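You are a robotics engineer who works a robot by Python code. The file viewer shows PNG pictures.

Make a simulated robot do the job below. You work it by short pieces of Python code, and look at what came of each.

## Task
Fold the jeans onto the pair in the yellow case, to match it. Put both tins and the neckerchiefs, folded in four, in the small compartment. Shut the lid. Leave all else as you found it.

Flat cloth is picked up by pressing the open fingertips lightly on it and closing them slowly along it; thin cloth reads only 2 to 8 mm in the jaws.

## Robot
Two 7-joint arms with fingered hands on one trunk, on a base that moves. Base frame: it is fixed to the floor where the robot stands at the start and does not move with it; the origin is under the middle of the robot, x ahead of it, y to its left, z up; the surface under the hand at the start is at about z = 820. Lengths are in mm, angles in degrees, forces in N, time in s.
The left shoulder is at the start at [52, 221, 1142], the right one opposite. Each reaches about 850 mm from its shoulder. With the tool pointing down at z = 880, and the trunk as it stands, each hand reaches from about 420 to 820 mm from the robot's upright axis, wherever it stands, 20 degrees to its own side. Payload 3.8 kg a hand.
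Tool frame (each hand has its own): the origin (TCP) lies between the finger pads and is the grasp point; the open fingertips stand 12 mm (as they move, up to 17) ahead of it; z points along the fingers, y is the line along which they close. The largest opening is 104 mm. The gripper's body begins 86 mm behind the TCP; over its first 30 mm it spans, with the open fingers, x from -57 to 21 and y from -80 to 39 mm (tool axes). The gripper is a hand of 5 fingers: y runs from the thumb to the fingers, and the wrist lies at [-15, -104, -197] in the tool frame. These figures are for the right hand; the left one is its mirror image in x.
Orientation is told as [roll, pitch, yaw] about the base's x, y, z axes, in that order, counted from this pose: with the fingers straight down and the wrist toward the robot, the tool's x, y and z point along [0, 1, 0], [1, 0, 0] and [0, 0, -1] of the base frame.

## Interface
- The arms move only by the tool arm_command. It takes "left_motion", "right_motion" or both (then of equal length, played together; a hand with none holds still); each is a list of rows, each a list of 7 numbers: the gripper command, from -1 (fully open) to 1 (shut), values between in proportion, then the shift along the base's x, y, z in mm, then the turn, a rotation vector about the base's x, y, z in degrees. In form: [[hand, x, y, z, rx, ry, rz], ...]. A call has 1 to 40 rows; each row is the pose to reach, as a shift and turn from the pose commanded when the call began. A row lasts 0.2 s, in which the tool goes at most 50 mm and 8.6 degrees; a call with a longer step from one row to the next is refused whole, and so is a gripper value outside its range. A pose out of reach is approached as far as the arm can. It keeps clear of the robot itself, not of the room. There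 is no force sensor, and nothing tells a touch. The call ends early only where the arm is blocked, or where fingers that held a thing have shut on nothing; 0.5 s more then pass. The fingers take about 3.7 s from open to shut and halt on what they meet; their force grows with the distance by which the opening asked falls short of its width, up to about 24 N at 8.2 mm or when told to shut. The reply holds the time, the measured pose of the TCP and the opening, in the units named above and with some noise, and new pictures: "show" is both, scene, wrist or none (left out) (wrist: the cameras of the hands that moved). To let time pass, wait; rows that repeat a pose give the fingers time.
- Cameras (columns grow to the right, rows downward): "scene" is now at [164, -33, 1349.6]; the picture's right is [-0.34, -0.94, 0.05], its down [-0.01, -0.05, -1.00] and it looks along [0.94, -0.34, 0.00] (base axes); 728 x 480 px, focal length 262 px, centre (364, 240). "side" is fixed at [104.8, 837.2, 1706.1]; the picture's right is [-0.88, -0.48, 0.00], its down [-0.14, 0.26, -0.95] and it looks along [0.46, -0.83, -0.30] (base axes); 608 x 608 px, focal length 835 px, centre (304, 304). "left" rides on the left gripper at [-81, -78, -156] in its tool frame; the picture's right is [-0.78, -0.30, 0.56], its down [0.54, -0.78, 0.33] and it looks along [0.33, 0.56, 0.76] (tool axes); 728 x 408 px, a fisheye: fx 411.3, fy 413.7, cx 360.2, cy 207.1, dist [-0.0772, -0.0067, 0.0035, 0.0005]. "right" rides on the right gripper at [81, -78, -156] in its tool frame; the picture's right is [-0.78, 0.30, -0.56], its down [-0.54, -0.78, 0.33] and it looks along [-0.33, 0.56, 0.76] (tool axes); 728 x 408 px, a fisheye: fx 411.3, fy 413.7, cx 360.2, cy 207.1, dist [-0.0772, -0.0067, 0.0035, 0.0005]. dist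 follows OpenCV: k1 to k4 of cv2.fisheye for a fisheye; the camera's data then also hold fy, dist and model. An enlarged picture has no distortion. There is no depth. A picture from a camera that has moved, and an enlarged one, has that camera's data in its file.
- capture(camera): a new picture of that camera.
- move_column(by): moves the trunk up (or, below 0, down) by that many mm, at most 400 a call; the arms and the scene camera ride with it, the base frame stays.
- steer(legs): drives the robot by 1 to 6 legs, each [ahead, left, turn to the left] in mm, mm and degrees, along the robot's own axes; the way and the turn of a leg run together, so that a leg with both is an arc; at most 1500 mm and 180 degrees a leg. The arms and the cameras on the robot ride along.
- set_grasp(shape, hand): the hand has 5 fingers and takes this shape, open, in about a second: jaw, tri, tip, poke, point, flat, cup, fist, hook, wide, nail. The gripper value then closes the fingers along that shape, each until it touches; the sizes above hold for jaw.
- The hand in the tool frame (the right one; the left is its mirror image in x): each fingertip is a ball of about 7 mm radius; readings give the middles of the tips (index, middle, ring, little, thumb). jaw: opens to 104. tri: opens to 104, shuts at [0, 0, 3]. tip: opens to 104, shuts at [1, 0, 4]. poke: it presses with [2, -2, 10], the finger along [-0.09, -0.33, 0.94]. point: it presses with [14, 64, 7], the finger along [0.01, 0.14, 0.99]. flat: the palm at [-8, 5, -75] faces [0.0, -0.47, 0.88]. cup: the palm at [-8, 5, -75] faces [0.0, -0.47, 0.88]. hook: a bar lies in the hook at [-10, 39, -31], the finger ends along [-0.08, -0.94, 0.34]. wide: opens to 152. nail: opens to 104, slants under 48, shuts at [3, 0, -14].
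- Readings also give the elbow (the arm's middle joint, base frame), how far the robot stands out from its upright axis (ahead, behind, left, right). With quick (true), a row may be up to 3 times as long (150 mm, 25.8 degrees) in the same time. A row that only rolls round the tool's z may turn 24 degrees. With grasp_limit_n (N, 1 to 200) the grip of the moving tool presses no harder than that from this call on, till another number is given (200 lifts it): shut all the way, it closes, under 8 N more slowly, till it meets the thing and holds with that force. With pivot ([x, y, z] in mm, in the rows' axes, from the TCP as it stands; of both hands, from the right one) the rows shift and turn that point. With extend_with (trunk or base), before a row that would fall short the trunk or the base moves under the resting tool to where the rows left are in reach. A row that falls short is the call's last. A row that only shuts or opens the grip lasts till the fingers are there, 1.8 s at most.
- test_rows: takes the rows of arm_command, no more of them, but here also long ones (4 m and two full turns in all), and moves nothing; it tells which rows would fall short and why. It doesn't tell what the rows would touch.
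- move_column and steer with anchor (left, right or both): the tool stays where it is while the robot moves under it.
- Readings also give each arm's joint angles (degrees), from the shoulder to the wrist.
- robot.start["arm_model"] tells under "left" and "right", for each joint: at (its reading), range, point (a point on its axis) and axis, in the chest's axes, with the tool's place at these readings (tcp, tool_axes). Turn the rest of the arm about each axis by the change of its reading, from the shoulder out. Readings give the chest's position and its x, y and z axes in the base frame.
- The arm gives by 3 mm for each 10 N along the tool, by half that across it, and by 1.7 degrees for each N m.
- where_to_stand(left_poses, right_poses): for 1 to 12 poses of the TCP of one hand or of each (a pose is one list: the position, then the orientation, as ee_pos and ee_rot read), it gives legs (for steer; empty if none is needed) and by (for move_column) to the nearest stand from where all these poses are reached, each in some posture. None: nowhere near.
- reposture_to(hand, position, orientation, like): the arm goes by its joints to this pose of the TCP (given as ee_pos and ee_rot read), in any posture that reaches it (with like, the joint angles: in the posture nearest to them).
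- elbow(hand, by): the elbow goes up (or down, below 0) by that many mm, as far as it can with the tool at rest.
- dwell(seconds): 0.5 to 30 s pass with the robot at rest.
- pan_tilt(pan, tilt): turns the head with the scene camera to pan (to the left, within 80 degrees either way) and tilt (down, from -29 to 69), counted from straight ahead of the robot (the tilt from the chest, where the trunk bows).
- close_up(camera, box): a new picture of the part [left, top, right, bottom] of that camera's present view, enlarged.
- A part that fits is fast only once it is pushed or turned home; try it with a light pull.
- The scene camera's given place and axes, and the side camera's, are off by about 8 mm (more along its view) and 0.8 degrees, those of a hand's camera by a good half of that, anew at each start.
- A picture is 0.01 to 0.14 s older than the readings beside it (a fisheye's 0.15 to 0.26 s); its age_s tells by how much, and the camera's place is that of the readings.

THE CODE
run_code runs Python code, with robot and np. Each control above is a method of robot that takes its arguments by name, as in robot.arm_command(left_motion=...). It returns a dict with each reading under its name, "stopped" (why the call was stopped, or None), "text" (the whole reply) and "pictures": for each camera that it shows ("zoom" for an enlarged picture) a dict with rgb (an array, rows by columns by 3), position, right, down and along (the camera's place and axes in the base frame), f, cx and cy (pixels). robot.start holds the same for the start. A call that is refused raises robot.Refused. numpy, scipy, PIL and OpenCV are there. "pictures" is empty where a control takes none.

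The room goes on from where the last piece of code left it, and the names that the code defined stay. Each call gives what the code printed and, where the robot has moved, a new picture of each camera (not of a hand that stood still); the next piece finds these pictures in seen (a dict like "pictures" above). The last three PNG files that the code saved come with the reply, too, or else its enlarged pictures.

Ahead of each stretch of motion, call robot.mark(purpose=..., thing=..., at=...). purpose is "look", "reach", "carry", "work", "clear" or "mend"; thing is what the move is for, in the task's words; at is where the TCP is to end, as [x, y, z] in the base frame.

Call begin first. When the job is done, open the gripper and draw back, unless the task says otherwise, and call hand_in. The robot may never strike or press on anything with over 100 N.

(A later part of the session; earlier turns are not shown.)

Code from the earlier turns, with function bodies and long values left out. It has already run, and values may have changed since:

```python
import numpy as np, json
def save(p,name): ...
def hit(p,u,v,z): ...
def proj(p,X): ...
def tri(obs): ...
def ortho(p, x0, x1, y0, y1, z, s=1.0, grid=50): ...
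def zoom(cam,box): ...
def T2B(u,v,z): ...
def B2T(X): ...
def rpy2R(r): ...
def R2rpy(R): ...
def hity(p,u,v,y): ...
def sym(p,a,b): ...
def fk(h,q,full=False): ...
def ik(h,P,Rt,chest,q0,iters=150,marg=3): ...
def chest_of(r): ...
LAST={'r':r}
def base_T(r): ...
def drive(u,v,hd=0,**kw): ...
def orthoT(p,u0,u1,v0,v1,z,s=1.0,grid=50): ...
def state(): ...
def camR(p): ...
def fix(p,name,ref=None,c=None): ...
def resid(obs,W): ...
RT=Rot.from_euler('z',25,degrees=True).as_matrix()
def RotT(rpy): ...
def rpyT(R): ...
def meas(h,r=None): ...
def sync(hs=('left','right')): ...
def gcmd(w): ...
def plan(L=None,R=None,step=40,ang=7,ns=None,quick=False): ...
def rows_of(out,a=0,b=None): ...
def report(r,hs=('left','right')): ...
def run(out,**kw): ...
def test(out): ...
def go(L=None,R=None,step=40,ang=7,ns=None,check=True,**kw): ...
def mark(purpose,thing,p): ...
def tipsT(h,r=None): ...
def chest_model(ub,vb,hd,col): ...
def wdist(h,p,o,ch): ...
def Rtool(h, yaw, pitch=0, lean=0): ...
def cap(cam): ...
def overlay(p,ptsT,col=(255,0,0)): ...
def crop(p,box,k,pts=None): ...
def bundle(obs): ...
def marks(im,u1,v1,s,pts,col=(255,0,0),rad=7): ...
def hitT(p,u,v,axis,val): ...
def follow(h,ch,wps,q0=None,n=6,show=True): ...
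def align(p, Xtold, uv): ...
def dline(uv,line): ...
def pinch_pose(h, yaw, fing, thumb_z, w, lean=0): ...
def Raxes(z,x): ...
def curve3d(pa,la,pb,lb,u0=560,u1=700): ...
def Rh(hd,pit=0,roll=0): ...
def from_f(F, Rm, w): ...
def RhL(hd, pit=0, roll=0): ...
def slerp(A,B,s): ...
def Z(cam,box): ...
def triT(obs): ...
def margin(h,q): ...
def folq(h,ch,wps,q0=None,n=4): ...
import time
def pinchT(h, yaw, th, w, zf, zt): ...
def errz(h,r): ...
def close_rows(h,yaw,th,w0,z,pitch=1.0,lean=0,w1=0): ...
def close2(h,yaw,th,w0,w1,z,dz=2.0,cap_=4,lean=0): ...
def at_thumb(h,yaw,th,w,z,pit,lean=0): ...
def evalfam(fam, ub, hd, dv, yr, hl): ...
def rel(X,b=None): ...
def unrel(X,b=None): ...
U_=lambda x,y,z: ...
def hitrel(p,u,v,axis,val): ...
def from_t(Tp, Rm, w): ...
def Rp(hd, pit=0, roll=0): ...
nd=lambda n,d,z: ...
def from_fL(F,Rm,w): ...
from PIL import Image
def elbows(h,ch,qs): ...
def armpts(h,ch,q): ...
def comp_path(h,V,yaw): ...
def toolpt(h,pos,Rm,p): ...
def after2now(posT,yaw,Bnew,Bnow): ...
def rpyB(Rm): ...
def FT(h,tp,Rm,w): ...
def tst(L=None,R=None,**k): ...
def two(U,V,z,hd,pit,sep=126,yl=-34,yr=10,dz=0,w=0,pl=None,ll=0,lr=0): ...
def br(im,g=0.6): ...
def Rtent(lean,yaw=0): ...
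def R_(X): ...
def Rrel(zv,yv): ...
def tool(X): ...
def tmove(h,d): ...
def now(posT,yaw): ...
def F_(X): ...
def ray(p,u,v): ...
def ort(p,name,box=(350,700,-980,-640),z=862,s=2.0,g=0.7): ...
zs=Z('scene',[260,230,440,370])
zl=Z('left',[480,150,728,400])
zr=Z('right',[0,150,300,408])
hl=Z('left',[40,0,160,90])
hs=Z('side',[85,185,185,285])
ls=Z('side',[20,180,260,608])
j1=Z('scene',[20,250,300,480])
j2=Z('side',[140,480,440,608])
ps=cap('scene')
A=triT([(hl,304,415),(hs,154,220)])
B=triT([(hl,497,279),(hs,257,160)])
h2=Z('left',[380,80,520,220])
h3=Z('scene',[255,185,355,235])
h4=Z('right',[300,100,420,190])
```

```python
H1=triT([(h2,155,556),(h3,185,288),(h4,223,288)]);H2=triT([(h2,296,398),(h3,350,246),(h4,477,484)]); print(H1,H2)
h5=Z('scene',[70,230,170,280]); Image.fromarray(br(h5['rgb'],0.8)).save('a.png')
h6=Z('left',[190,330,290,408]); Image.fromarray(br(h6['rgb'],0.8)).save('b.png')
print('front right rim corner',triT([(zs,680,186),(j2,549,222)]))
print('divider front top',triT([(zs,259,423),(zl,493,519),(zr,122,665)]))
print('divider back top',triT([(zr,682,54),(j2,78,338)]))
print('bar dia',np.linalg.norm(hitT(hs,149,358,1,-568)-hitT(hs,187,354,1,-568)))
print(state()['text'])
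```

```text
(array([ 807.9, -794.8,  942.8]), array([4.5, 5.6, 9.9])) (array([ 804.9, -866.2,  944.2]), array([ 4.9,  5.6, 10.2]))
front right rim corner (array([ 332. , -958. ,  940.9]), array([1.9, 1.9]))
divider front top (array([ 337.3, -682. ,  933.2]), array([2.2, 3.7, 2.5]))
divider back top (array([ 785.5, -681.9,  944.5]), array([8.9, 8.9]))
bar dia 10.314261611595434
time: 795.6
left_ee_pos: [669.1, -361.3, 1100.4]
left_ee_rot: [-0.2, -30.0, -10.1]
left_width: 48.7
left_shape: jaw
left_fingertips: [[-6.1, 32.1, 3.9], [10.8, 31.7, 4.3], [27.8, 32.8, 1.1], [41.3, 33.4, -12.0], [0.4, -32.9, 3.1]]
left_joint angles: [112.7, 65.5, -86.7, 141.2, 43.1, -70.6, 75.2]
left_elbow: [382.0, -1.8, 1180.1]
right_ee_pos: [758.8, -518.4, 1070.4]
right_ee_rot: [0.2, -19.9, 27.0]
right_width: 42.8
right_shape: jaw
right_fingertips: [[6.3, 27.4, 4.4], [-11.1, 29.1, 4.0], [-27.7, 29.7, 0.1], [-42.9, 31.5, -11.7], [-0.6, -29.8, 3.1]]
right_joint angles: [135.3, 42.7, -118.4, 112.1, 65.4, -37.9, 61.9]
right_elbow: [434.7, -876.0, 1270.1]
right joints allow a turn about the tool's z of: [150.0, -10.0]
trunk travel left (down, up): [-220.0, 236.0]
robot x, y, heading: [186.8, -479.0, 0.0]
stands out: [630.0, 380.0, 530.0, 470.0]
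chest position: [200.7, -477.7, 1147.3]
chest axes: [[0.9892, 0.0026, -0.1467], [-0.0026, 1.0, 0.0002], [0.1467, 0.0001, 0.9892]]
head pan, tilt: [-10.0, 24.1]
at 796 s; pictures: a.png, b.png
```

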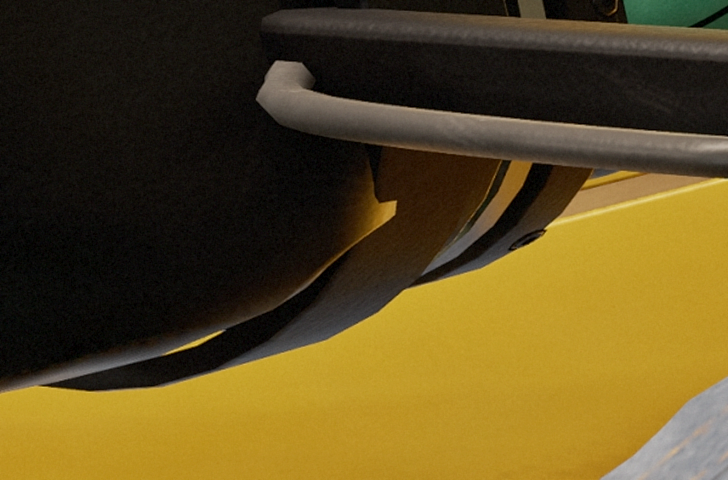

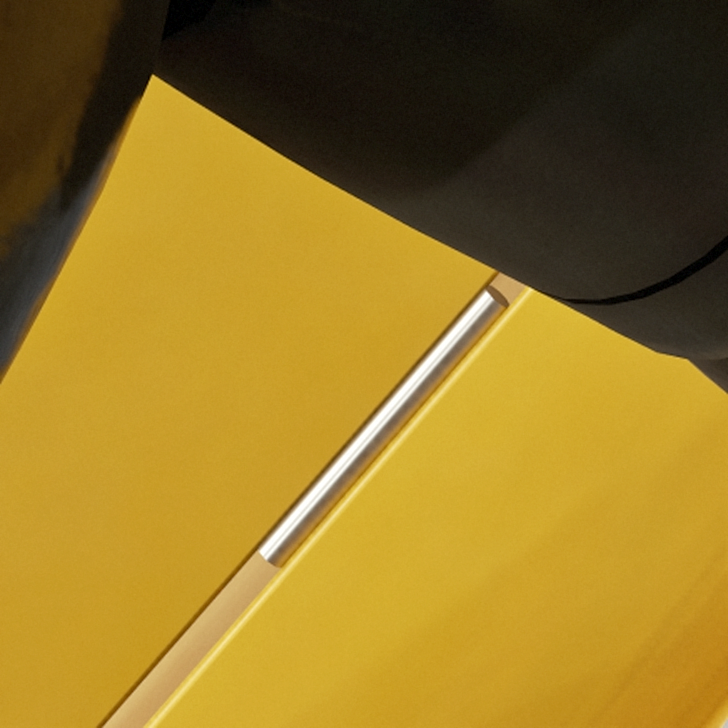

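```python
HG=np.array([792.,945.]); RB=500.6; VB=-617.
def lidpose(h,th,pit,yaw=0,depth=13,yoff=-2,rb=None,w=0):
    rb=RB if rb is None else rb
    t=np.radians(th); bar=np.array([HG[0]-rb*np.sin(t),VB,HG[1]+rb*np.cos(t)])
    Rm=Rtool(h,yaw,pit,0); sx=-14 if h=='right' else 14
    return (tuple(bar-RT.T@(Rm@np.array([sx,yoff,-depth]))),Rm,w)
ths=[-5.8,10,25,40,55,70,80,90.9]
def path(h,p0,p1,yaw=0): return [lidpose(h,t,np.interp(t,[-5.8,90.9],[p0,p1]),yaw) for t in ths]
for h in('right','left'):
  for p0,p1 in((-35,-60),(-40,-45),(-30,-85)):
    P=[list(map(float,np.r_[T2B(*p),rpyB(Rm)])) for p,Rm,_ in path(h,p0,p1)]
    try:
        a=robot.where_to_stand(**{h+'_poses':P}); print(h,p0,p1,a['text'][:300])
    except Exception as e: print(h,p0,p1,'ERR',e)
```

```text
right -35 -60 legs: [[-75.0, 300.0, 0.0], [0.0, 0.0, 60.0]]
by: 200.0
right -40 -45 legs: [[150.0, -225.0, 0.0], [0.0, 0.0, 90.0]]
by: 200.0
right -30 -85 legs: [[-75.0, 300.0, 0.0], [0.0, 0.0, 60.0]]
by: 200.0
left -35 -60 legs: [[0.0, 75.0, 0.0], [0.0, 0.0, -30.0]]
by: 200.0
left -40 -45 legs: [[0.0, 75.0, 0.0], [0.0, 0.0, -30.0]]
by: 200.0
left -30 -85 legs: [[-75.0, 150.0, 0.0], [0.0, 0.0, -60.0]]
by: 200.0
at 796 s; pictures: scene, side
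```

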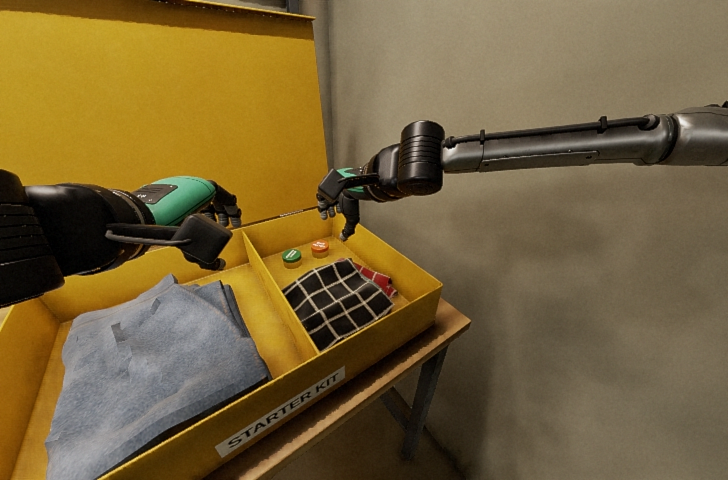

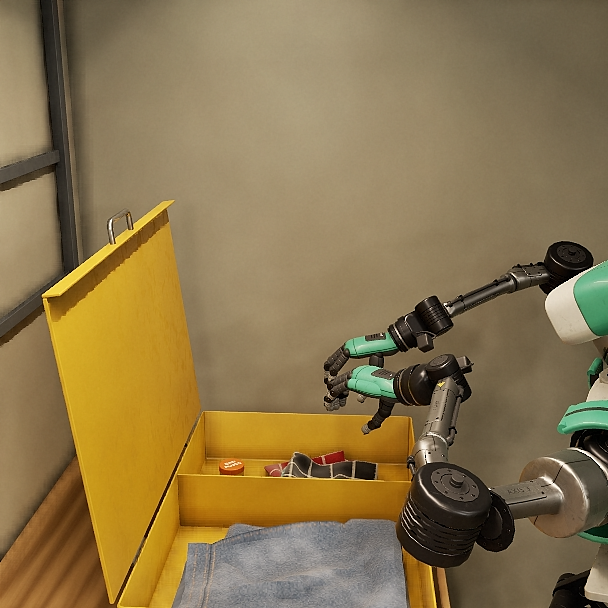

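```python
t0=time.time(); res=[]
seed=[135,43,-118,112,65,-38,62]
for col in (160,236):
 for hd in (10,20,30,40):
  for ub in (30,70):
   for vb in (-120,-190,-260,-330):
    ch=chest_model(ub,vb,hd,col)
    P=[(p,Rm) for p,Rm,_ in path('right',-38,-58)]
    w,m,qs=folq('right',ch,[((560,-610,1400),Rtool('right',0,-38,0))]+P,seed,n=2)
    ap=armpts('right',ch,qs[-1]); 
    dw=np.hypot(ap[5][0]-ub,ap[5][1]-vb); 
    res.append((round(w,1),round(m),col,hd,ub,vb,round(dw),list(map(int,qs[1])),list(map(int,qs[-1])),np.round(ap[3]).tolist()))
print(time.time()-t0)
for x in sorted([x for x in res if x[0]<3],key=lambda x:-x[1])[:25]: print(x)
```

```text
5.893809080123901
at 796 s; pictures: none, as the robot has not moved
```

```python
def pit_of(t,p0=-36,p1=-62): return float(np.interp(t,[-5.8,90.9],[p0,p1]))
def LP(ts): return [lidpose('right',t,pit_of(t))[:2] for t in ts]
res=[]
for col in (170,236):
 for hd in (0,10):
  for ub in (60,90):
   for vb in (-300,-370,-430):
    ch=chest_model(ub,vb,hd,col)
    w1,m1,qs=folq('right',ch,[((700,-600,1500),Rtool('right',0,-36,0))]+LP([-5.8,8,22]),seed,n=2)
    back=260; ub2=ub-back*np.cos(np.radians(hd)); vb2=vb-back*np.sin(np.radians(hd))
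    q=qs[-1]; w2=0;m2=99
    for s in (0.25,0.5,0.75,1):
        c2=chest_model(ub+(ub2-ub)*s,vb+(vb2-vb)*s,hd,col); p,Rm=LP([22])[0]
        q,e=ik('right',T2B(*p),Rm,c2,q); w2=max(w2,e); m2=min(m2,margin('right',q))
    w3,m3,qs3=folq('right',c2,LP([35,50,65,80,90.9]),q,n=2)
    res.append((round(max(w1,w2,w3),1),round(min(m1,m2,m3)),col,hd,ub,vb,list(map(int,qs[1])),list(map(int,qs[-1])),list(map(int,q)),list(map(int,qs3[-1])),np.round(armpts('right',c2,qs3[-1])[3]).tolist()))
for x in sorted(res,key=lambda x:(x[0]>1,-x[1])): print(x)
```

```text
(np.float64(0.2), 14, 170, 0, 60, -300, [117, 23, -109, 28, 102, -34, 6], [154, 76, -130, 118, 49, -45, 61], [116, 24, -121, 34, 101, -17, 17], [68, 54, -133, 92, -60, -84, 153], [-15.0, -745.0, 1223.0])
(np.float64(0.3), 14, 236, 0, 60, -300, [112, 27, -114, 36, 97, -26, 15], [142, 79, -130, 121, 33, -42, 72], [111, 23, -132, 35, 99, -8, 29], [45, 46, -113, 72, -68, -79, 158], [-42.0, -712.0, 1222.0])
(np.float64(0.3), 14, 236, 0, 90, -370, [120, 30, -121, 58, 72, -28, 50], [140, 73, -127, 130, 30, -54, 82], [116, 27, -127, 57, 43, -20, 82], [55, 38, -131, 80, -54, -92, 152], [27.0, -753.0, 1232.0])
(np.float64(0.2), 12, 236, 0, 60, -370, [114, 22, -117, 42, 84, -27, 35], [138, 67, -127, 124, 29, -50, 85], [113, 18, -134, 41, 64, -12, 69], [54, 36, -129, 75, -54, -87, 153], [-0.0, -744.0, 1225.0])
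(np.float64(0.3), 12, 236, 0, 60, -430, [114, 17, -117, 41, 76, -30, 45], [137, 56, -125, 124, 29, -57, 94], [111, 14, -127, 41, 56, -19, 73], [58, 26, -135, 74, -45, -92, 150], [28.0, -760.0, 1226.0])
(np.float64(0.2), 11, 236, 0, 90, -300, [119, 35, -121, 54, 84, -25, 34], [144, 85, -129, 127, 35, -45, 67], [119, 30, -136, 54, 50, -10, 78], [52, 46, -127, 77, -62, -87, 158], [1.0, -715.0, 1238.0])
(np.float64(0.3), 10, 170, 0, 60, -370, [120, 20, -112, 35, 91, -34, 24], [151, 65, -127, 121, 44, -51, 76], [119, 19, -126, 40, 81, -18, 44], [70, 44, -136, 94, -52, -91, 147], [20.0, -779.0, 1214.0])
(np.float64(0.3), 10, 236, 0, 90, -430, [119, 24, -120, 58, 66, -32, 59], [138, 60, -125, 130, 30, -61, 93], [115, 22, -124, 57, 41, -26, 84], [57, 28, -136, 79, -46, -96, 149], [52.0, -770.0, 1224.0])
(np.float64(0.3), 8, 170, 0, 90, -370, [126, 28, -117, 53, 82, -34, 38], [153, 70, -126, 127, 45, -55, 74], [125, 27, -127, 56, 62, -21, 63], [69, 46, -138, 99, -54, -94, 145], [42.0, -787.0, 1213.0])
(np.float64(0.3), 7, 170, 0, 60, -430, [120, 14, -112, 35, 85, -36, 33], [149, 55, -125, 121, 43, -56, 86], [118, 14, -124, 39, 71, -23, 55], [72, 33, -140, 94, -43, -97, 144], [52.0, -794.0, 1209.0])
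(np.float64(0.2), 7, 236, 10, 60, -370, [124, 41, -125, 61, 69, -30, 52], [146, 87, -130, 132, 31, -58, 72], [119, 36, -130, 63, 38, -26, 85], [57, 36, -137, 82, -42, -100, 153], [71.0, -750.0, 1234.0])
(np.float64(0.2), 7, 236, 10, 60, -430, [122, 35, -124, 61, 63, -34, 60], [143, 73, -129, 132, 29, -64, 85], [117, 29, -126, 61, 38, -32, 86], [58, 27, -139, 80, -35, -103, 150], [84.0, -767.0, 1226.0])
(np.float64(0.3), 6, 170, 0, 90, -300, [125, 33, -116, 49, 92, -32, 23], [156, 82, -128, 124, 50, -49, 58], [126, 31, -133, 53, 81, -14, 46], [71, 54, -140, 96, -60, -90, 153], [17.0, -746.0, 1230.0])
(np.float64(0.2), 6, 170, 0, 90, -430, [126, 22, -116, 53, 77, -37, 46], [151, 59, -123, 127, 44, -60, 85], [124, 22, -124, 56, 57, -27, 70], [71, 35, -140, 98, -45, -100, 142], [76.0, -803.0, 1207.0])
(np.float64(0.2), 4, 236, 10, 90, -430, [127, 40, -125, 73, 57, -38, 66], [145, 77, -129, 138, 30, -68, 84], [121, 34, -126, 72, 34, -37, 90], [58, 27, -140, 84, -36, -108, 149], [114.0, -768.0, 1226.0])
(np.float64(0.3), 3, 170, 10, 60, -300, [130, 45, -121, 53, 88, -33, 24], [161, 96, -127, 125, 49, -58, 47], [131, 41, -134, 60, 62, -21, 61], [70, 55, -142, 99, -52, -98, 151], [60.0, -757.0, 1228.0])
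(np.float64(0.3), 3, 170, 10, 60, -370, [130, 39, -121, 57, 78, -36, 39], [158, 83, -128, 128, 44, -62, 64], [128, 35, -129, 62, 54, -28, 70], [71, 45, -141, 100, -45, -103, 145], [90.0, -786.0, 1218.0])
(np.float64(0.3), 3, 170, 10, 60, -430, [129, 34, -120, 57, 73, -38, 48], [155, 71, -127, 129, 43, -65, 77], [126, 29, -125, 60, 51, -33, 74], [72, 34, -142, 99, -36, -108, 144], [114.0, -795.0, 1210.0])
(np.float64(0.3), 3, 170, 10, 90, -300, [136, 51, -124, 65, 80, -35, 33], [162, 101, -124, 131, 51, -63, 44], [136, 47, -133, 72, 53, -26, 67], [68, 57, -142, 103, -55, -101, 149], [81.0, -765.0, 1226.0])
(np.float64(0.2), 3, 170, 10, 90, -370, [135, 45, -123, 68, 72, -38, 46], [160, 88, -126, 134, 46, -66, 62], [132, 41, -129, 73, 48, -32, 75], [68, 47, -141, 104, -48, -106, 143], [109.0, -795.0, 1211.0])
(np.float64(0.2), 3, 170, 10, 90, -430, [134, 39, -121, 69, 68, -42, 54], [157, 74, -125, 134, 44, -69, 76], [129, 34, -125, 71, 46, -38, 78], [70, 35, -142, 103, -39, -112, 141], [138.0, -801.0, 1203.0])
(np.float64(0.3), 3, 236, 10, 60, -300, [124, 46, -126, 57, 81, -26, 36], [151, 100, -130, 128, 37, -52, 53], [123, 41, -136, 62, 41, -18, 84], [57, 44, -139, 81, -47, -98, 159], [56.0, -717.0, 1247.0])
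(np.float64(0.1), 3, 236, 10, 90, -300, [130, 52, -128, 69, 71, -28, 45], [151, 107, -127, 134, 39, -56, 49], [127, 47, -135, 73, 35, -24, 86], [55, 46, -139, 85, -49, -102, 157], [77.0, -726.0, 1245.0])
(np.float64(0.3), 3, 236, 10, 90, -370, [129, 47, -127, 73, 61, -33, 58], [148, 92, -129, 138, 32, -62, 69], [123, 41, -130, 74, 34, -31, 89], [56, 37, -139, 86, -43, -105, 151], [96.0, -756.0, 1232.0])
at 796 s; pictures: none, as the robot has not moved
```

```python
def evalstand(ub,vb,hd,col,q0,back=270,thm=22):
    ch=chest_model(ub,vb,hd,col)
    p,Rm=LP([-5.8])[0]; q,e=ik('right',T2B(*p),Rm,ch,q0)
    Q=[q];E=e
    for p,Rm in LP(np.linspace(-5.8,thm,6)[1:]):
        q,e=ik('right',T2B(*p),Rm,ch,q,60);Q.append(q);E=max(E,e)
    for s in np.linspace(0,1,6)[1:]:
        c2=chest_model(ub-back*s*np.cos(np.radians(hd)),vb-back*s*np.sin(np.radians(hd)),hd,col)
        q,e=ik('right',T2B(*p),Rm,c2,q,60);Q.append(q);E=max(E,e)
    for p,Rm in LP(np.linspace(thm,90.9,13)[1:]):
        q,e=ik('right',T2B(*p),Rm,c2,q,60);Q.append(q);E=max(E,e)
    Q=np.array(Q)
    return round(E,1),round(min(margin('right',q) for q in Q)),round(np.abs(np.diff(Q,axis=0)).max()),round(np.abs(Q[:,5]).min()),[list(map(int,Q[i])) for i in (0,5,10,16,22)],np.round(armpts('right',c2,Q[-1])[3]).tolist()
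for stand in ((70,-370,0,170),(70,-370,0,236),(80,-400,0,100)):
  for q0 in ([80,10,-10,50,0,-60,90],[80,15,-40,50,40,-50,80],[90,25,-70,50,60,-45,60],[80,10,-10,50,90,-50,0]):
    print(stand,evalstand(*stand,q0))
```

```text
(70, -370, 0, 170) (np.float64(0.3), 7, 27, 2, [[93, 13, -27, 42, 24, -55, 9], [55, 39, -14, 123, 25, -83, 30], [88, 13, -28, 40, 22, -40, 11], [18, 38, -14, 122, -5, -45, 44], [-10, -15, 18, 94, -52, 29, 40]], [-216.0, -520.0, 1037.0])
(70, -370, 0, 170) (np.float64(0.2), 19, 27, 37, [[99, 20, -52, 42, 42, -50, 17], [77, 64, -44, 123, 37, -69, 52], [94, 20, -54, 40, 37, -36, 22], [42, 64, -47, 122, -11, -49, 80], [13, 49, -59, 94, -85, -58, 134]], [-125.0, -797.0, 1118.0])
(70, -370, 0, 170) (np.float64(0.2), 19, 27, 32, [[107, 24, -74, 42, 57, -45, 23], [102, 70, -72, 123, 41, -63, 61], [102, 23, -78, 40, 51, -31, 31], [71, 70, -78, 122, -13, -51, 94], [40, 53, -95, 94, -71, -73, 137]], [-60.0, -808.0, 1162.0])
(70, -370, 0, 170) (np.float64(0.2), 19, 27, 38, [[97, 18, -45, 42, 37, -52, 15], [68, 59, -34, 123, 35, -73, 47], [92, 18, -46, 40, 33, -38, 19], [32, 59, -35, 122, -10, -48, 72], [1, 43, -42, 94, -95, -49, 134]], [-159.0, -777.0, 1093.0])
(70, -370, 0, 236) (np.float64(0.3), 6, 27, 2, [[82, 15, -29, 47, 24, -50, 12], [40, 43, -15, 125, 21, -73, 35], [79, 14, -31, 41, 21, -34, 14], [10, 34, -15, 115, -15, -35, 49], [-3, -17, 27, 74, -49, 41, 31]], [-183.0, -518.0, 1103.0])
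(70, -370, 0, 236) (np.float64(0.3), 18, 27, 31, [[89, 23, -54, 47, 39, -45, 23], [65, 67, -47, 125, 27, -62, 59], [86, 21, -57, 41, 33, -30, 28], [30, 58, -45, 115, -25, -44, 86], [10, 37, -57, 74, -98, -57, 145]], [-130.0, -751.0, 1149.0])
(70, -370, 0, 236) (np.float64(0.3), 18, 27, 26, [[98, 27, -77, 47, 53, -40, 30], [91, 72, -75, 125, 29, -58, 68], [95, 24, -81, 41, 44, -25, 40], [58, 65, -77, 115, -26, -50, 102], [31, 42, -90, 74, -77, -71, 146]], [-69.0, -767.0, 1186.0])
(70, -370, 0, 236) (np.float64(0.3), 18, 27, 30, [[86, 20, -44, 47, 33, -48, 18], [52, 60, -32, 125, 26, -66, 51], [83, 18, -46, 41, 28, -32, 22], [19, 49, -30, 115, -22, -40, 72], [0, 30, -38, 74, -114, -47, 149]], [-164.0, -724.0, 1127.0])
(80, -400, 0, 100) (np.float64(0.3), 3, 27, 6, [[106, 8, -27, 35, 22, -60, 9], [73, 30, -17, 118, 24, -95, 28], [98, 10, -28, 39, 19, -48, 12], [31, 38, -17, 128, 0, -59, 41], [-17, -20, 11, 112, -69, 21, 56]], [-232.0, -527.0, 979.0])
(80, -400, 0, 100) (np.float64(0.3), 8, 27, 45, [[111, 14, -51, 35, 42, -56, 16], [92, 54, -43, 118, 42, -82, 48], [104, 16, -53, 39, 37, -44, 22], [59, 64, -51, 128, 1, -59, 73], [24, 58, -69, 112, -72, -65, 121]], [-89.0, -856.0, 1085.0])
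(80, -400, 0, 100) (np.float64(0.2), 8, 27, 40, [[117, 17, -71, 35, 58, -51, 20], [114, 62, -69, 118, 49, -73, 57], [111, 20, -75, 39, 52, -39, 29], [87, 69, -80, 128, 1, -59, 86], [52, 59, -102, 112, -63, -77, 126]], [-33.0, -859.0, 1127.0])
(80, -400, 0, 100) (np.float64(0.3), 8, 27, 46, [[109, 13, -46, 35, 38, -57, 15], [87, 51, -37, 118, 39, -84, 45], [102, 15, -48, 39, 33, -45, 20], [52, 61, -43, 128, 1, -59, 69], [15, 56, -59, 112, -75, -61, 119]], [-108.0, -850.0, 1070.0])
at 796 s; pictures: none, as the robot has not moved
```

```python
mark('reach','lid',(845,-603,1432))
r=drive(70,-370,0); sync(); BS=base_T(r)
r=robot.move_column(by=170); LAST['r']=r; sync(); report(r); print(r['stopped'],r['chest position'])
hs2=None
ps=cap('scene'); c=proj(ps,T2B(843,-617,1443))[0]; print(c)
hc=Z('scene',[int(c[0]-45),int(c[1]-30),int(c[0]+45),int(c[1]+30)]); save(hc,'a.png')
```

```text
base T [  73.8 -372.6    0.1] stopped None
left T [ 553.7 -253.7 1269.2] rpy [ -0.4 -29.9 -10.1] err [0. 0. 0.] w 49.0 elbow [ 262.5   78.3 1256.8] q [ 66  55 -50 134  35 -78  58]
right T [ 643.1 -410.4 1238.9] rpy [ -0.3 -20.1  27.2] err [0. 0. 0.] w 43.1 elbow [ 323.3 -762.1 1303.1] q [ 84  42 -71 104  55 -58  40]
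None [198.3, -314.8, 1319.6]
[406.3 139.1]
at 800 s; pictures: scene, right, left, side, a.png
```

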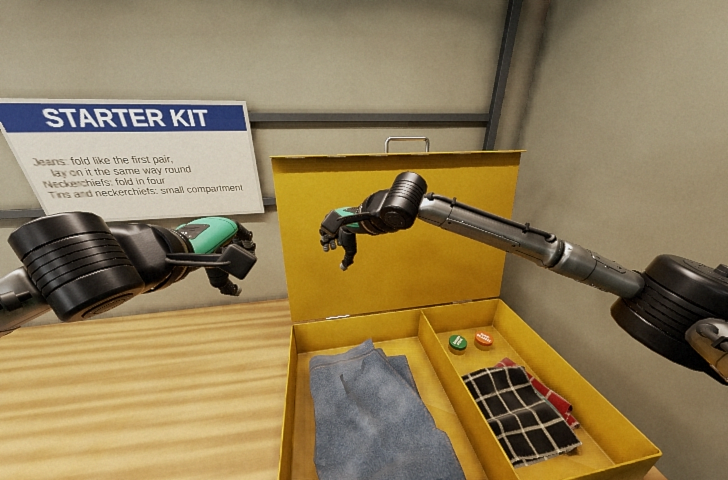

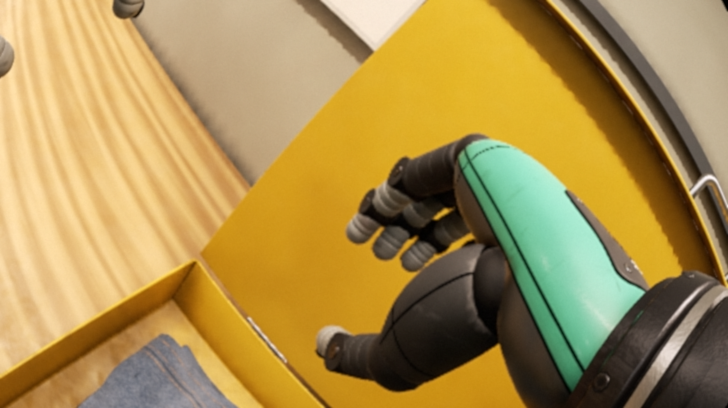

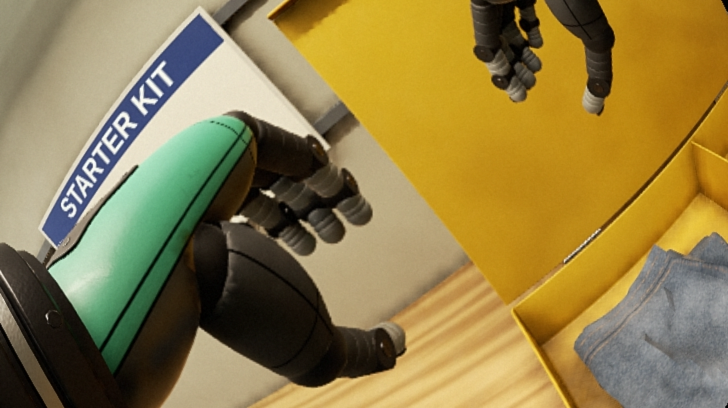

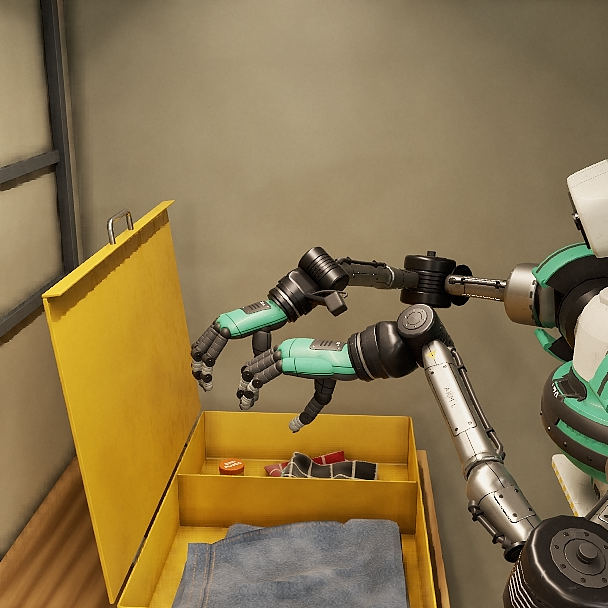

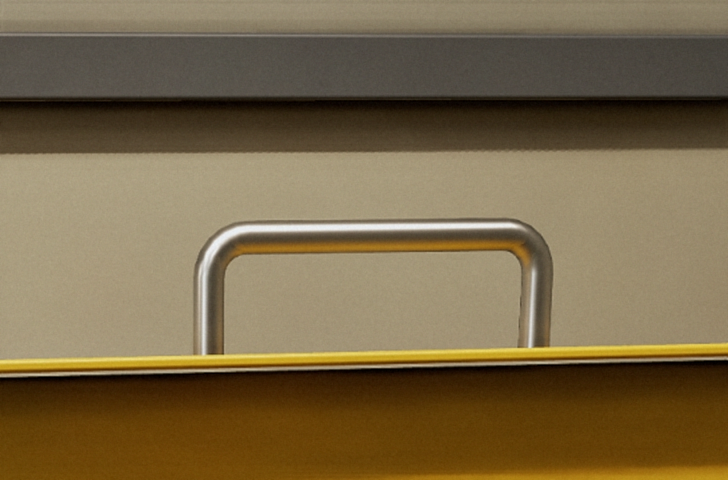

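```python
print('bar L',triT([(hl,304,415),(hs,154,220),(hc,219,246)]),'bar R',triT([(hl,497,279),(hs,257,160),(hc,528,243)]))
print('legs',hitT(hc,210,320,0,841),hitT(hc,536,320,0,841),'bar',hitT(hc,372,236,0,843),'lip',hitT(hc,372,350,0,828))
g1=Z('scene',[280,290,380,340]); g2=Z('left',[490,200,630,340]); g3=Z('right',[170,235,320,385])
for g,n in((g1,'a'),(g2,'b'),(g3,'c')): Image.fromarray(br(g['rgb'],0.8)).save(n+'.png')
```

```text
bar L (array([ 843.4, -568.5, 1442.8]), array([0.7, 1. , 0.8])) bar R (array([ 842.2, -668.1, 1441.7]), array([2.1, 1.5, 2.6]))
legs [ 841.  -566.2 1420.4] [ 841.  -675.5 1418.3] bar [ 843.  -618.7 1444.4] lip [ 828.  -615.9 1411.7]
at 800 s; pictures: a.png, b.png, c.png
```

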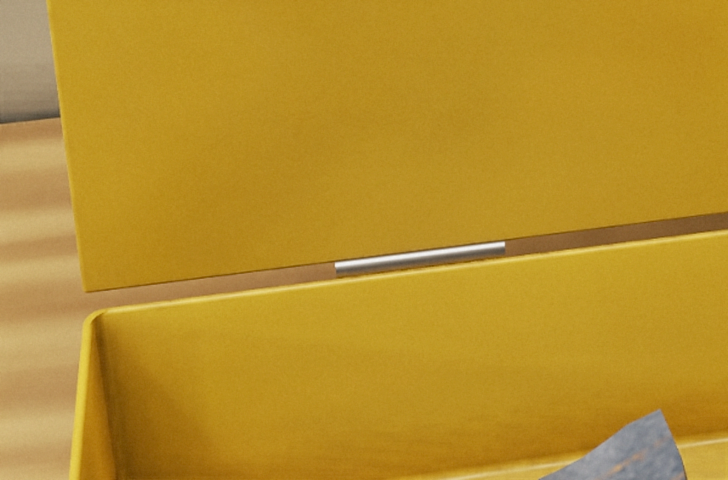

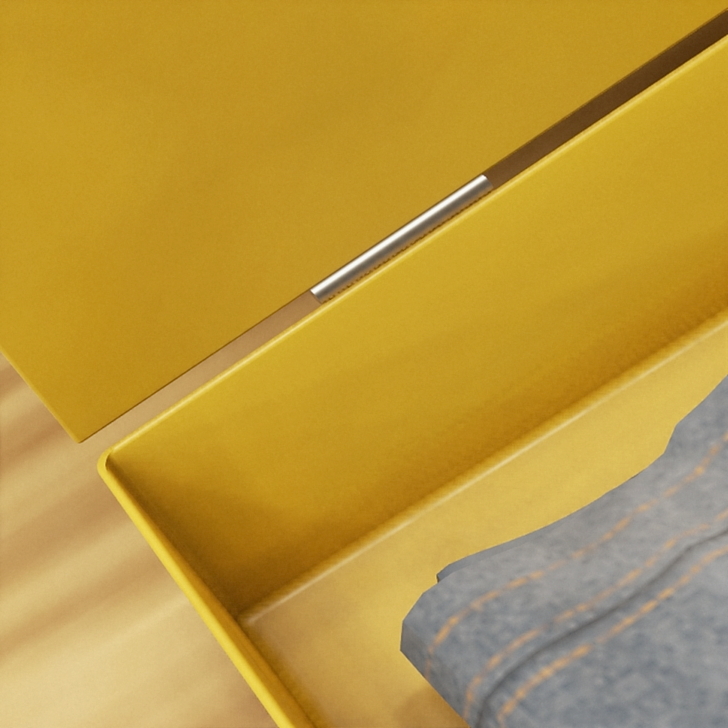

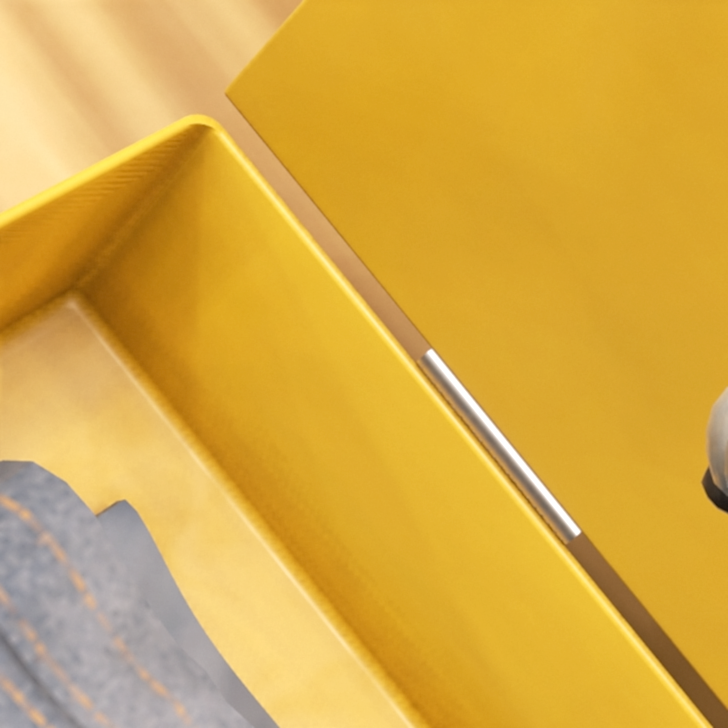

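```python
print(triT([(g1,335,269),(g2,316,296),(g3,425,355)]),triT([(g1,505,247),(g2,488,183),(g3,574,538)]))
print('rim corner',triT([(g1,91,316),(g2,103,458),(g3,203,120)]),'lid corner',triT([(g1,86,291),(g2,80,442),(g3,227,95)]))
for i in (0,1,2):
    print([np.round(hitT(p,u,v,2,945)) for p,u,v in ((g1,335,269),(g2,316,296),(g3,425,355))]) if i==0 else None
print([np.round(hitT(p,u,v,2,945)) for p,u,v in ((h2,155,556),(h3,185,288),(h4,223,288))])
VB=-620.
G=lidpose('right',-5.8,-36,w=34); print(np.round(G[0]))
zt=RT.T@G[1][:,2]; print(zt)
PG=(tuple(np.array(G[0])-zt*60),G[1],40)
Rr=[((665,-470,1330),Rtool('right',18,-26,0),42),((735,-565,1460),Rtool('right',5,-34,0),40),PG,G]
print(tst(None,Rr+[lidpose('right',t,pit_of(t)) for t in (5,15,25,32)]))
```

```text
(array([ 804.2, -382.7,  934. ]), array([1.6, 1.6, 1. ])) (array([ 804.7, -454.9,  933.5]), array([1.3, 1.3, 1. ]))
rim corner (array([ 796.9, -283.1,  932.2]), array([1.9, 2. , 0.9])) lid corner (array([ 806.1, -280.5,  936.6]), array([1.1, 1.2, 0.6]))
[array([ 790., -382.,  945.]), array([ 794., -382.,  945.]), array([ 797., -383.,  945.])]
[array([ 793., -791.,  945.]), array([ 792., -790.,  945.]), array([ 825., -797.,  945.])]
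[ 852. -606. 1434.]
[ 0.6 -0.  -0.8]
test 24 rows: every row is in reach
True
at 800 s; pictures: scene, side
```

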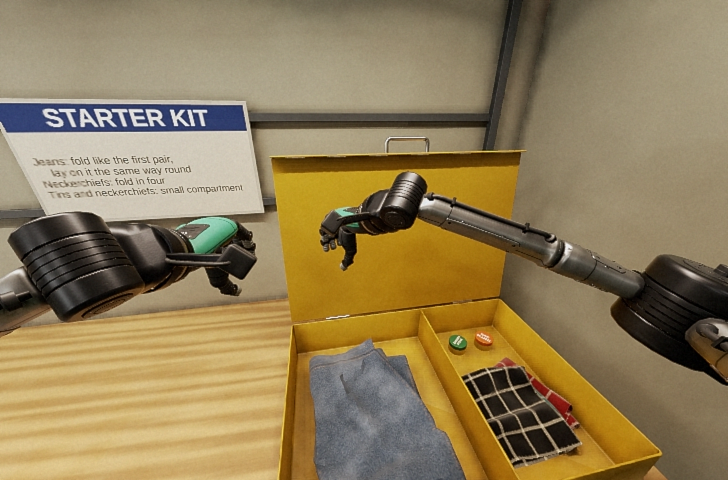

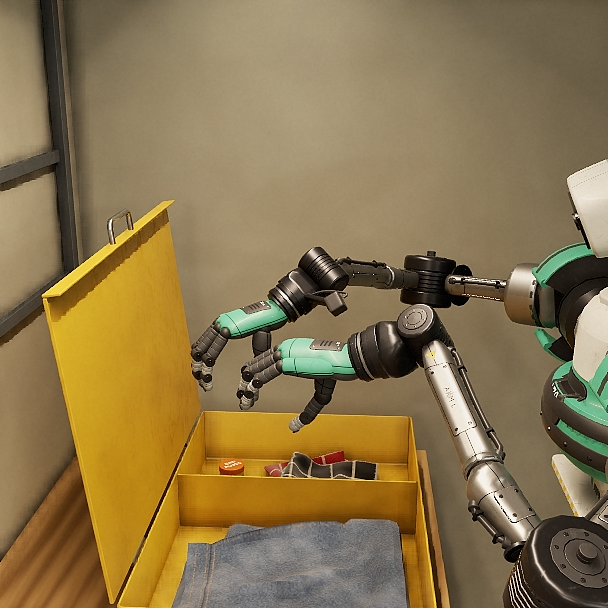

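```python
g4=Z('side',[85,528,165,608]); Image.fromarray(br(g4['rgb'],0.8)).save('a.png')
g5=Z('side',[150,395,250,495]); Image.fromarray(br(g5['rgb'],0.8)).save('b.png')
g6=Z('scene',[405,280,515,335]); Image.fromarray(br(g6['rgb'],0.8)).save('c.png')
```

```text
at 800 s; pictures: a.png, b.png, c.png
```

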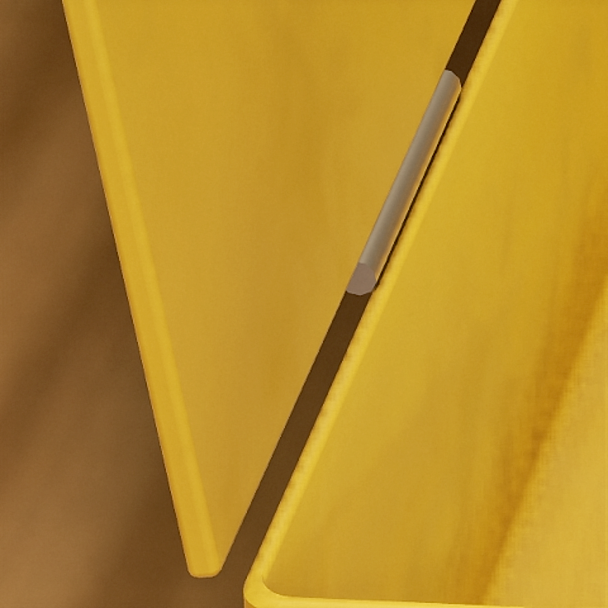

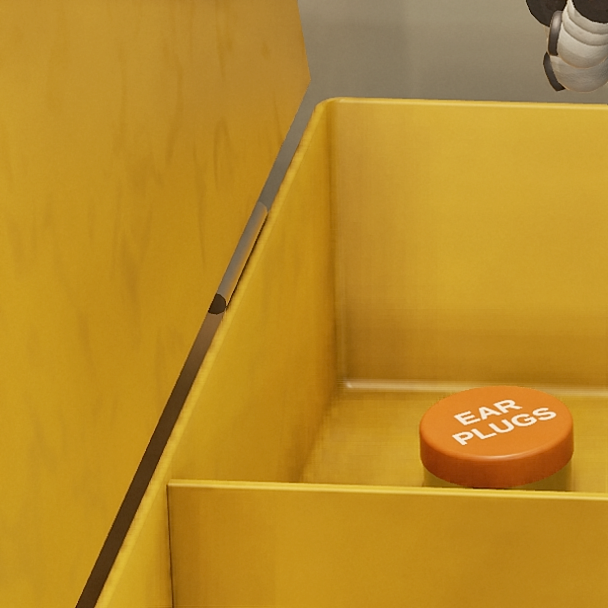

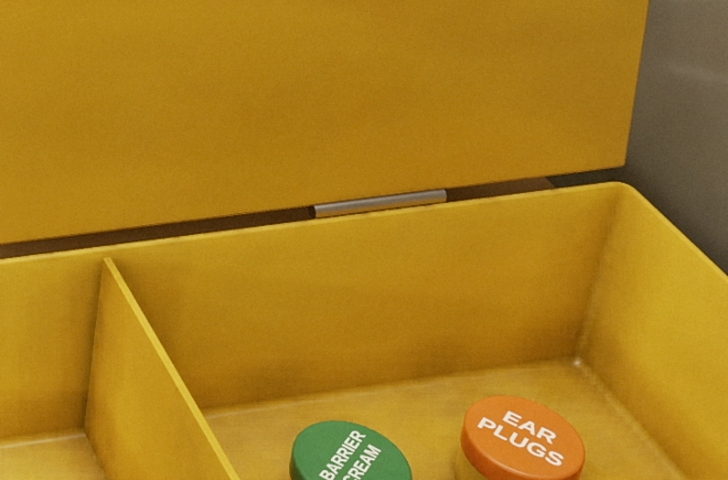

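```python
print('L hinge',triT([(g1,335,269),(g4,360,279)]),triT([(g1,335,269),(g2,316,296),(g3,425,355),(g4,360,279)]))
print('R hinge',triT([(g6,315,211),(g5,216,304)]),triT([(g6,315,211),(g5,216,304),(h2,155,556),(h3,185,288)]))
```

```text
L hinge (array([ 789.9, -381.6,  944.2]), array([0.4, 0.4])) (array([ 792.4, -382.1,  945.2]), array([2. , 1.1, 3.8, 3. ]))
R hinge (array([ 791.1, -791.2,  943.3]), array([0.8, 0.8])) (array([ 790.5, -789.7,  945.1]), array([0.9, 1.7, 1.2, 0.4]))
at 800 s; pictures: none, as the robot has not moved
```

```python
HG=np.array([792.,944.]); RB=501.6
def pit_of(t,p0=-34,p1=-62): return float(np.interp(t,[-5.8,90.9],[p0,p1]))
G=lidpose('right',-5.8,-34,depth=11,w=24); zt=RT.T@G[1][:,2]
PG=(tuple(np.array(G[0])-zt*45),G[1],32)
Rr=[((670,-470,1335),Rtool('right',18,-25,0),42),((750,-570,1455),Rtool('right',4,-32,0),36),PG]
Ll=[((545,-190,1245),Rtool('left',-8,-32,0),55),((530,-120,1200),Rtool('left',-6,-36,0),65),((520,-80,1170),Rtool('left',-5,-38,0),70)]
mark('reach','lid',PG[0])
r=go(Ll,Rr,ns=[4,4,4])
pr=cap('right'); c=proj(pr,T2B(843,-600,1443))[0]; print(c)
a=Z('right',[230,170,470,408]); Image.fromarray(br(a['rgb'],0.8)).save('a.png')
b=Z('side',[85,165,205,285]); Image.fromarray(br(b['rgb'],0.8)).save('b.png')
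ps=cap('scene'); c=proj(ps,T2B(843,-617,1453))[0]
hc2=Z('scene',[int(c[0]-54),int(c[1]-40),int(c[0]+54),int(c[1]+32)]); save(hc2,'c.png')
```

```text
test 13 rows: every row is in reach
t 803.5 rows 13
left T [ 520.2  -79.3 1170.9] rpy [  0.1 -38.2  -4.9] err [0.2 0.7 0.9] w 68.2 elbow [  67.2  141.9 1361. ] q [ 44 103 -59 142  -4 -36  98]
right T [ 824.9 -604.7 1474.3] rpy [ -0.  -34.1   0. ] err [-0.4  1.3  2. ] w 31.9 elbow [ 352.6 -677.6 1408.1] q [106  23 -62  41  53 -54  18]
[309.5 297.3]
at 803 s; pictures: scene, right, left, side, a.png, b.png, c.png
```

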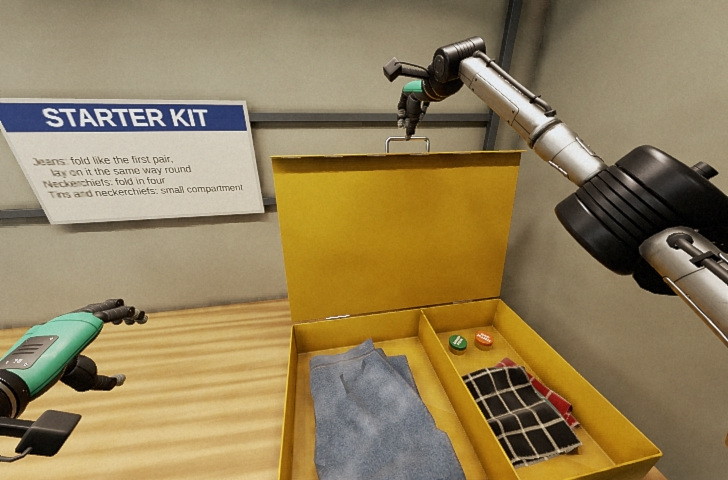

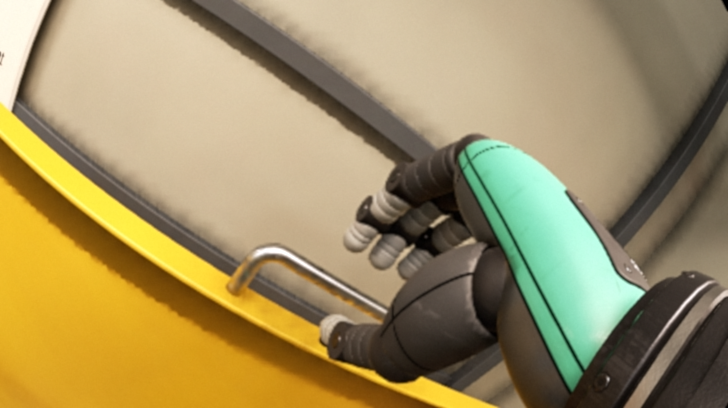

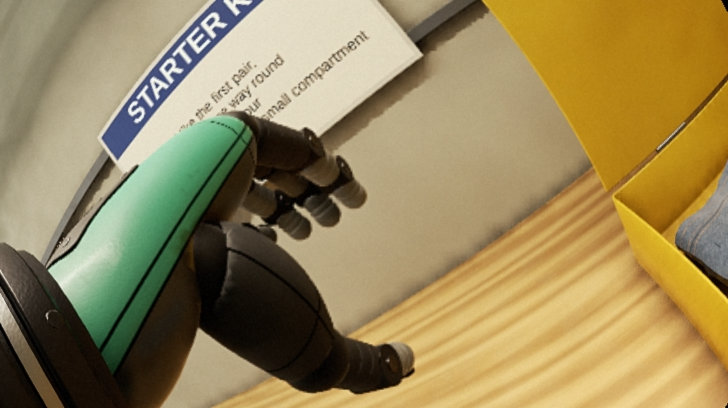

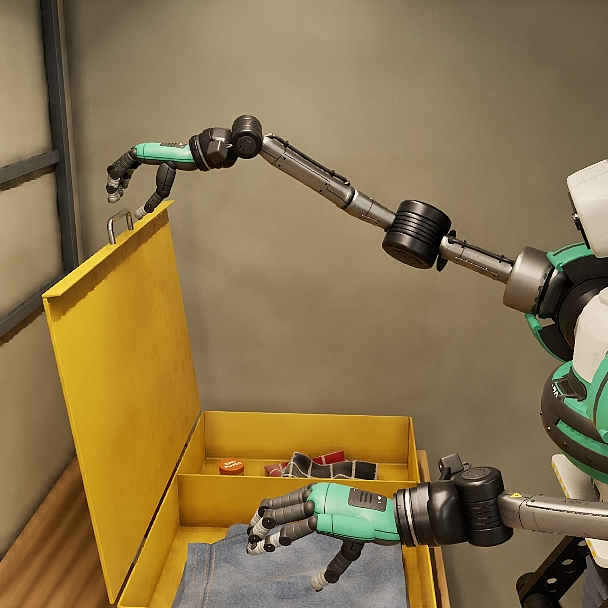

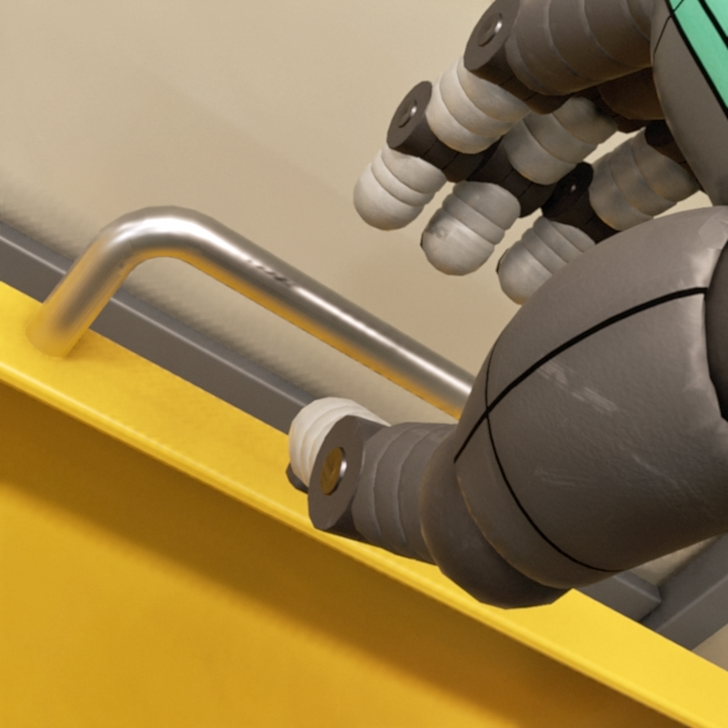

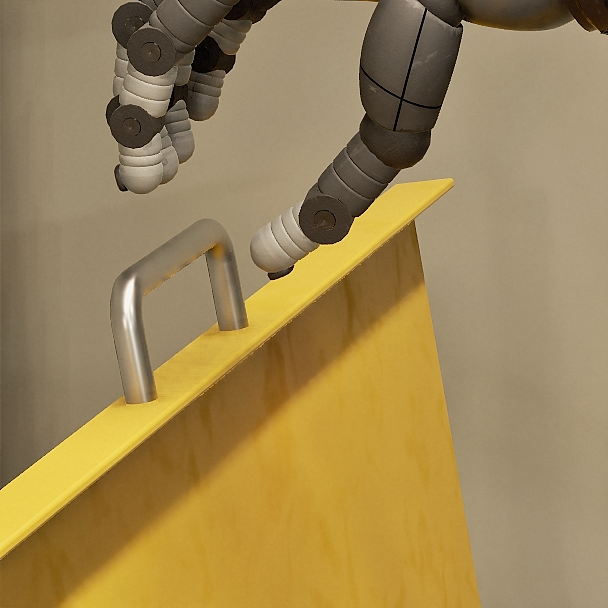

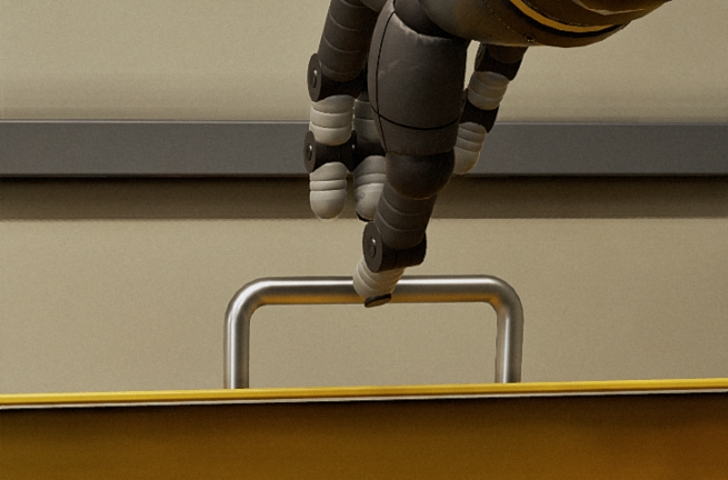

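```python
tp=tipsT('right'); print(tp[[0,4]])
Xi=triT([(b,141,173),(hc2,328,201)]); Xt=triT([(b,271,251),(hc2,372,283)]); print(Xi,Xt)
print('bar',triT([(b,129,283),(hc2,246,298)]),triT([(b,215,233),(hc2,501,294)]))
print('bar from wrist cam',hitT(a,150,235,1,-570),hitT(a,330,315,0,843),hitT(a,330,315,2,1443))
print('lip front',hitT(b,150,437,1,-568))
```

```text
[[ 846.4 -598.1 1483.4]
 [ 807.2 -604.3 1458.2]]
(array([ 846.4, -600.2, 1474.7]), array([1.2, 1.2])) (array([ 807.6, -606. , 1448.6]), array([1., 1.]))
bar (array([ 843.5, -569.6, 1443.4]), array([0.7, 0.7])) (array([ 843.9, -670.9, 1441.8]), array([1., 1.]))
bar from wrist cam [ 852.4 -570.  1446.6] [ 843.  -605.7 1457.7] [ 866.7 -617.1 1443. ]
lip front [ 839.8 -568.  1395. ]
at 803 s; pictures: none, as the robot has not moved
```

```python
print([np.round(proj(a,T2B(*t))[0]) for t in tp[[0,1,4]]])
for U,zz in ((843.5,1452),(847,1452),(851,1452)):
    print(U,zz,[np.round(proj(a,T2B(U,v,zz))[0]) for v in (-572,-604,-630)], 'base',np.round(proj(a,T2B(U-3,-565,zz-35))[0]))
```

```text
[array([381., 196.]), array([456., 242.]), array([326., 445.])]
843.5 1452 [array([168., 248.]), array([306., 328.]), array([407., 388.])] base [ 34. 359.]
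847 1452 [array([171., 237.]), array([306., 317.]), array([406., 376.])] base [ 38. 348.]
851 1452 [array([173., 225.]), array([306., 305.]), array([405., 363.])] base [ 43. 334.]
at 803 s; pictures: none, as the robot has not moved
```

```python
def OFF(t): return np.array([np.interp(t,[-5.8,25],[2.5,1]),0,np.interp(t,[-5.8,25,90],[8,6,4])])
def LPo(t,w=0,depth=11,pit=None):
    p,Rm,_=lidpose('right',t,pit_of(t) if pit is None else pit,depth=depth); return (tuple(np.array(p)+OFF(t)),Rm,w)
G=LPo(-5.8,24); print(np.round(G[0],1))
mark('reach','lid',G[0])
r=go(R=[(tuple(np.array(G[0])-zt*14),G[1],26),G],ns=[2,2])
a=Z('right',[230,170,470,408]); Image.fromarray(br(a['rgb'],0.8)).save('a.png')
b=Z('side',[85,175,175,265]); Image.fromarray(br(b['rgb'],0.8)).save('b.png')
ps=cap('scene'); c=proj(ps,T2B(843,-617,1453))[0]
hc2=Z('scene',[int(c[0]-45),int(c[1]-30),int(c[0]+45),int(c[1]+30)]); save(hc2,'c.png')
```

```text
[ 853. -606. 1443.]
test 4 rows: every row is in reach
t 805.2 rows 4
right T [ 852.9 -606.3 1445.4] rpy [  0.1 -34.3  -0.1] err [-0.1 -0.3  2.4] w 23.2 elbow [ 360.4 -649.2 1406. ] q [105  17 -62  30  54 -48  13]
at 805 s; pictures: scene, right, side, a.png, b.png, c.png
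```

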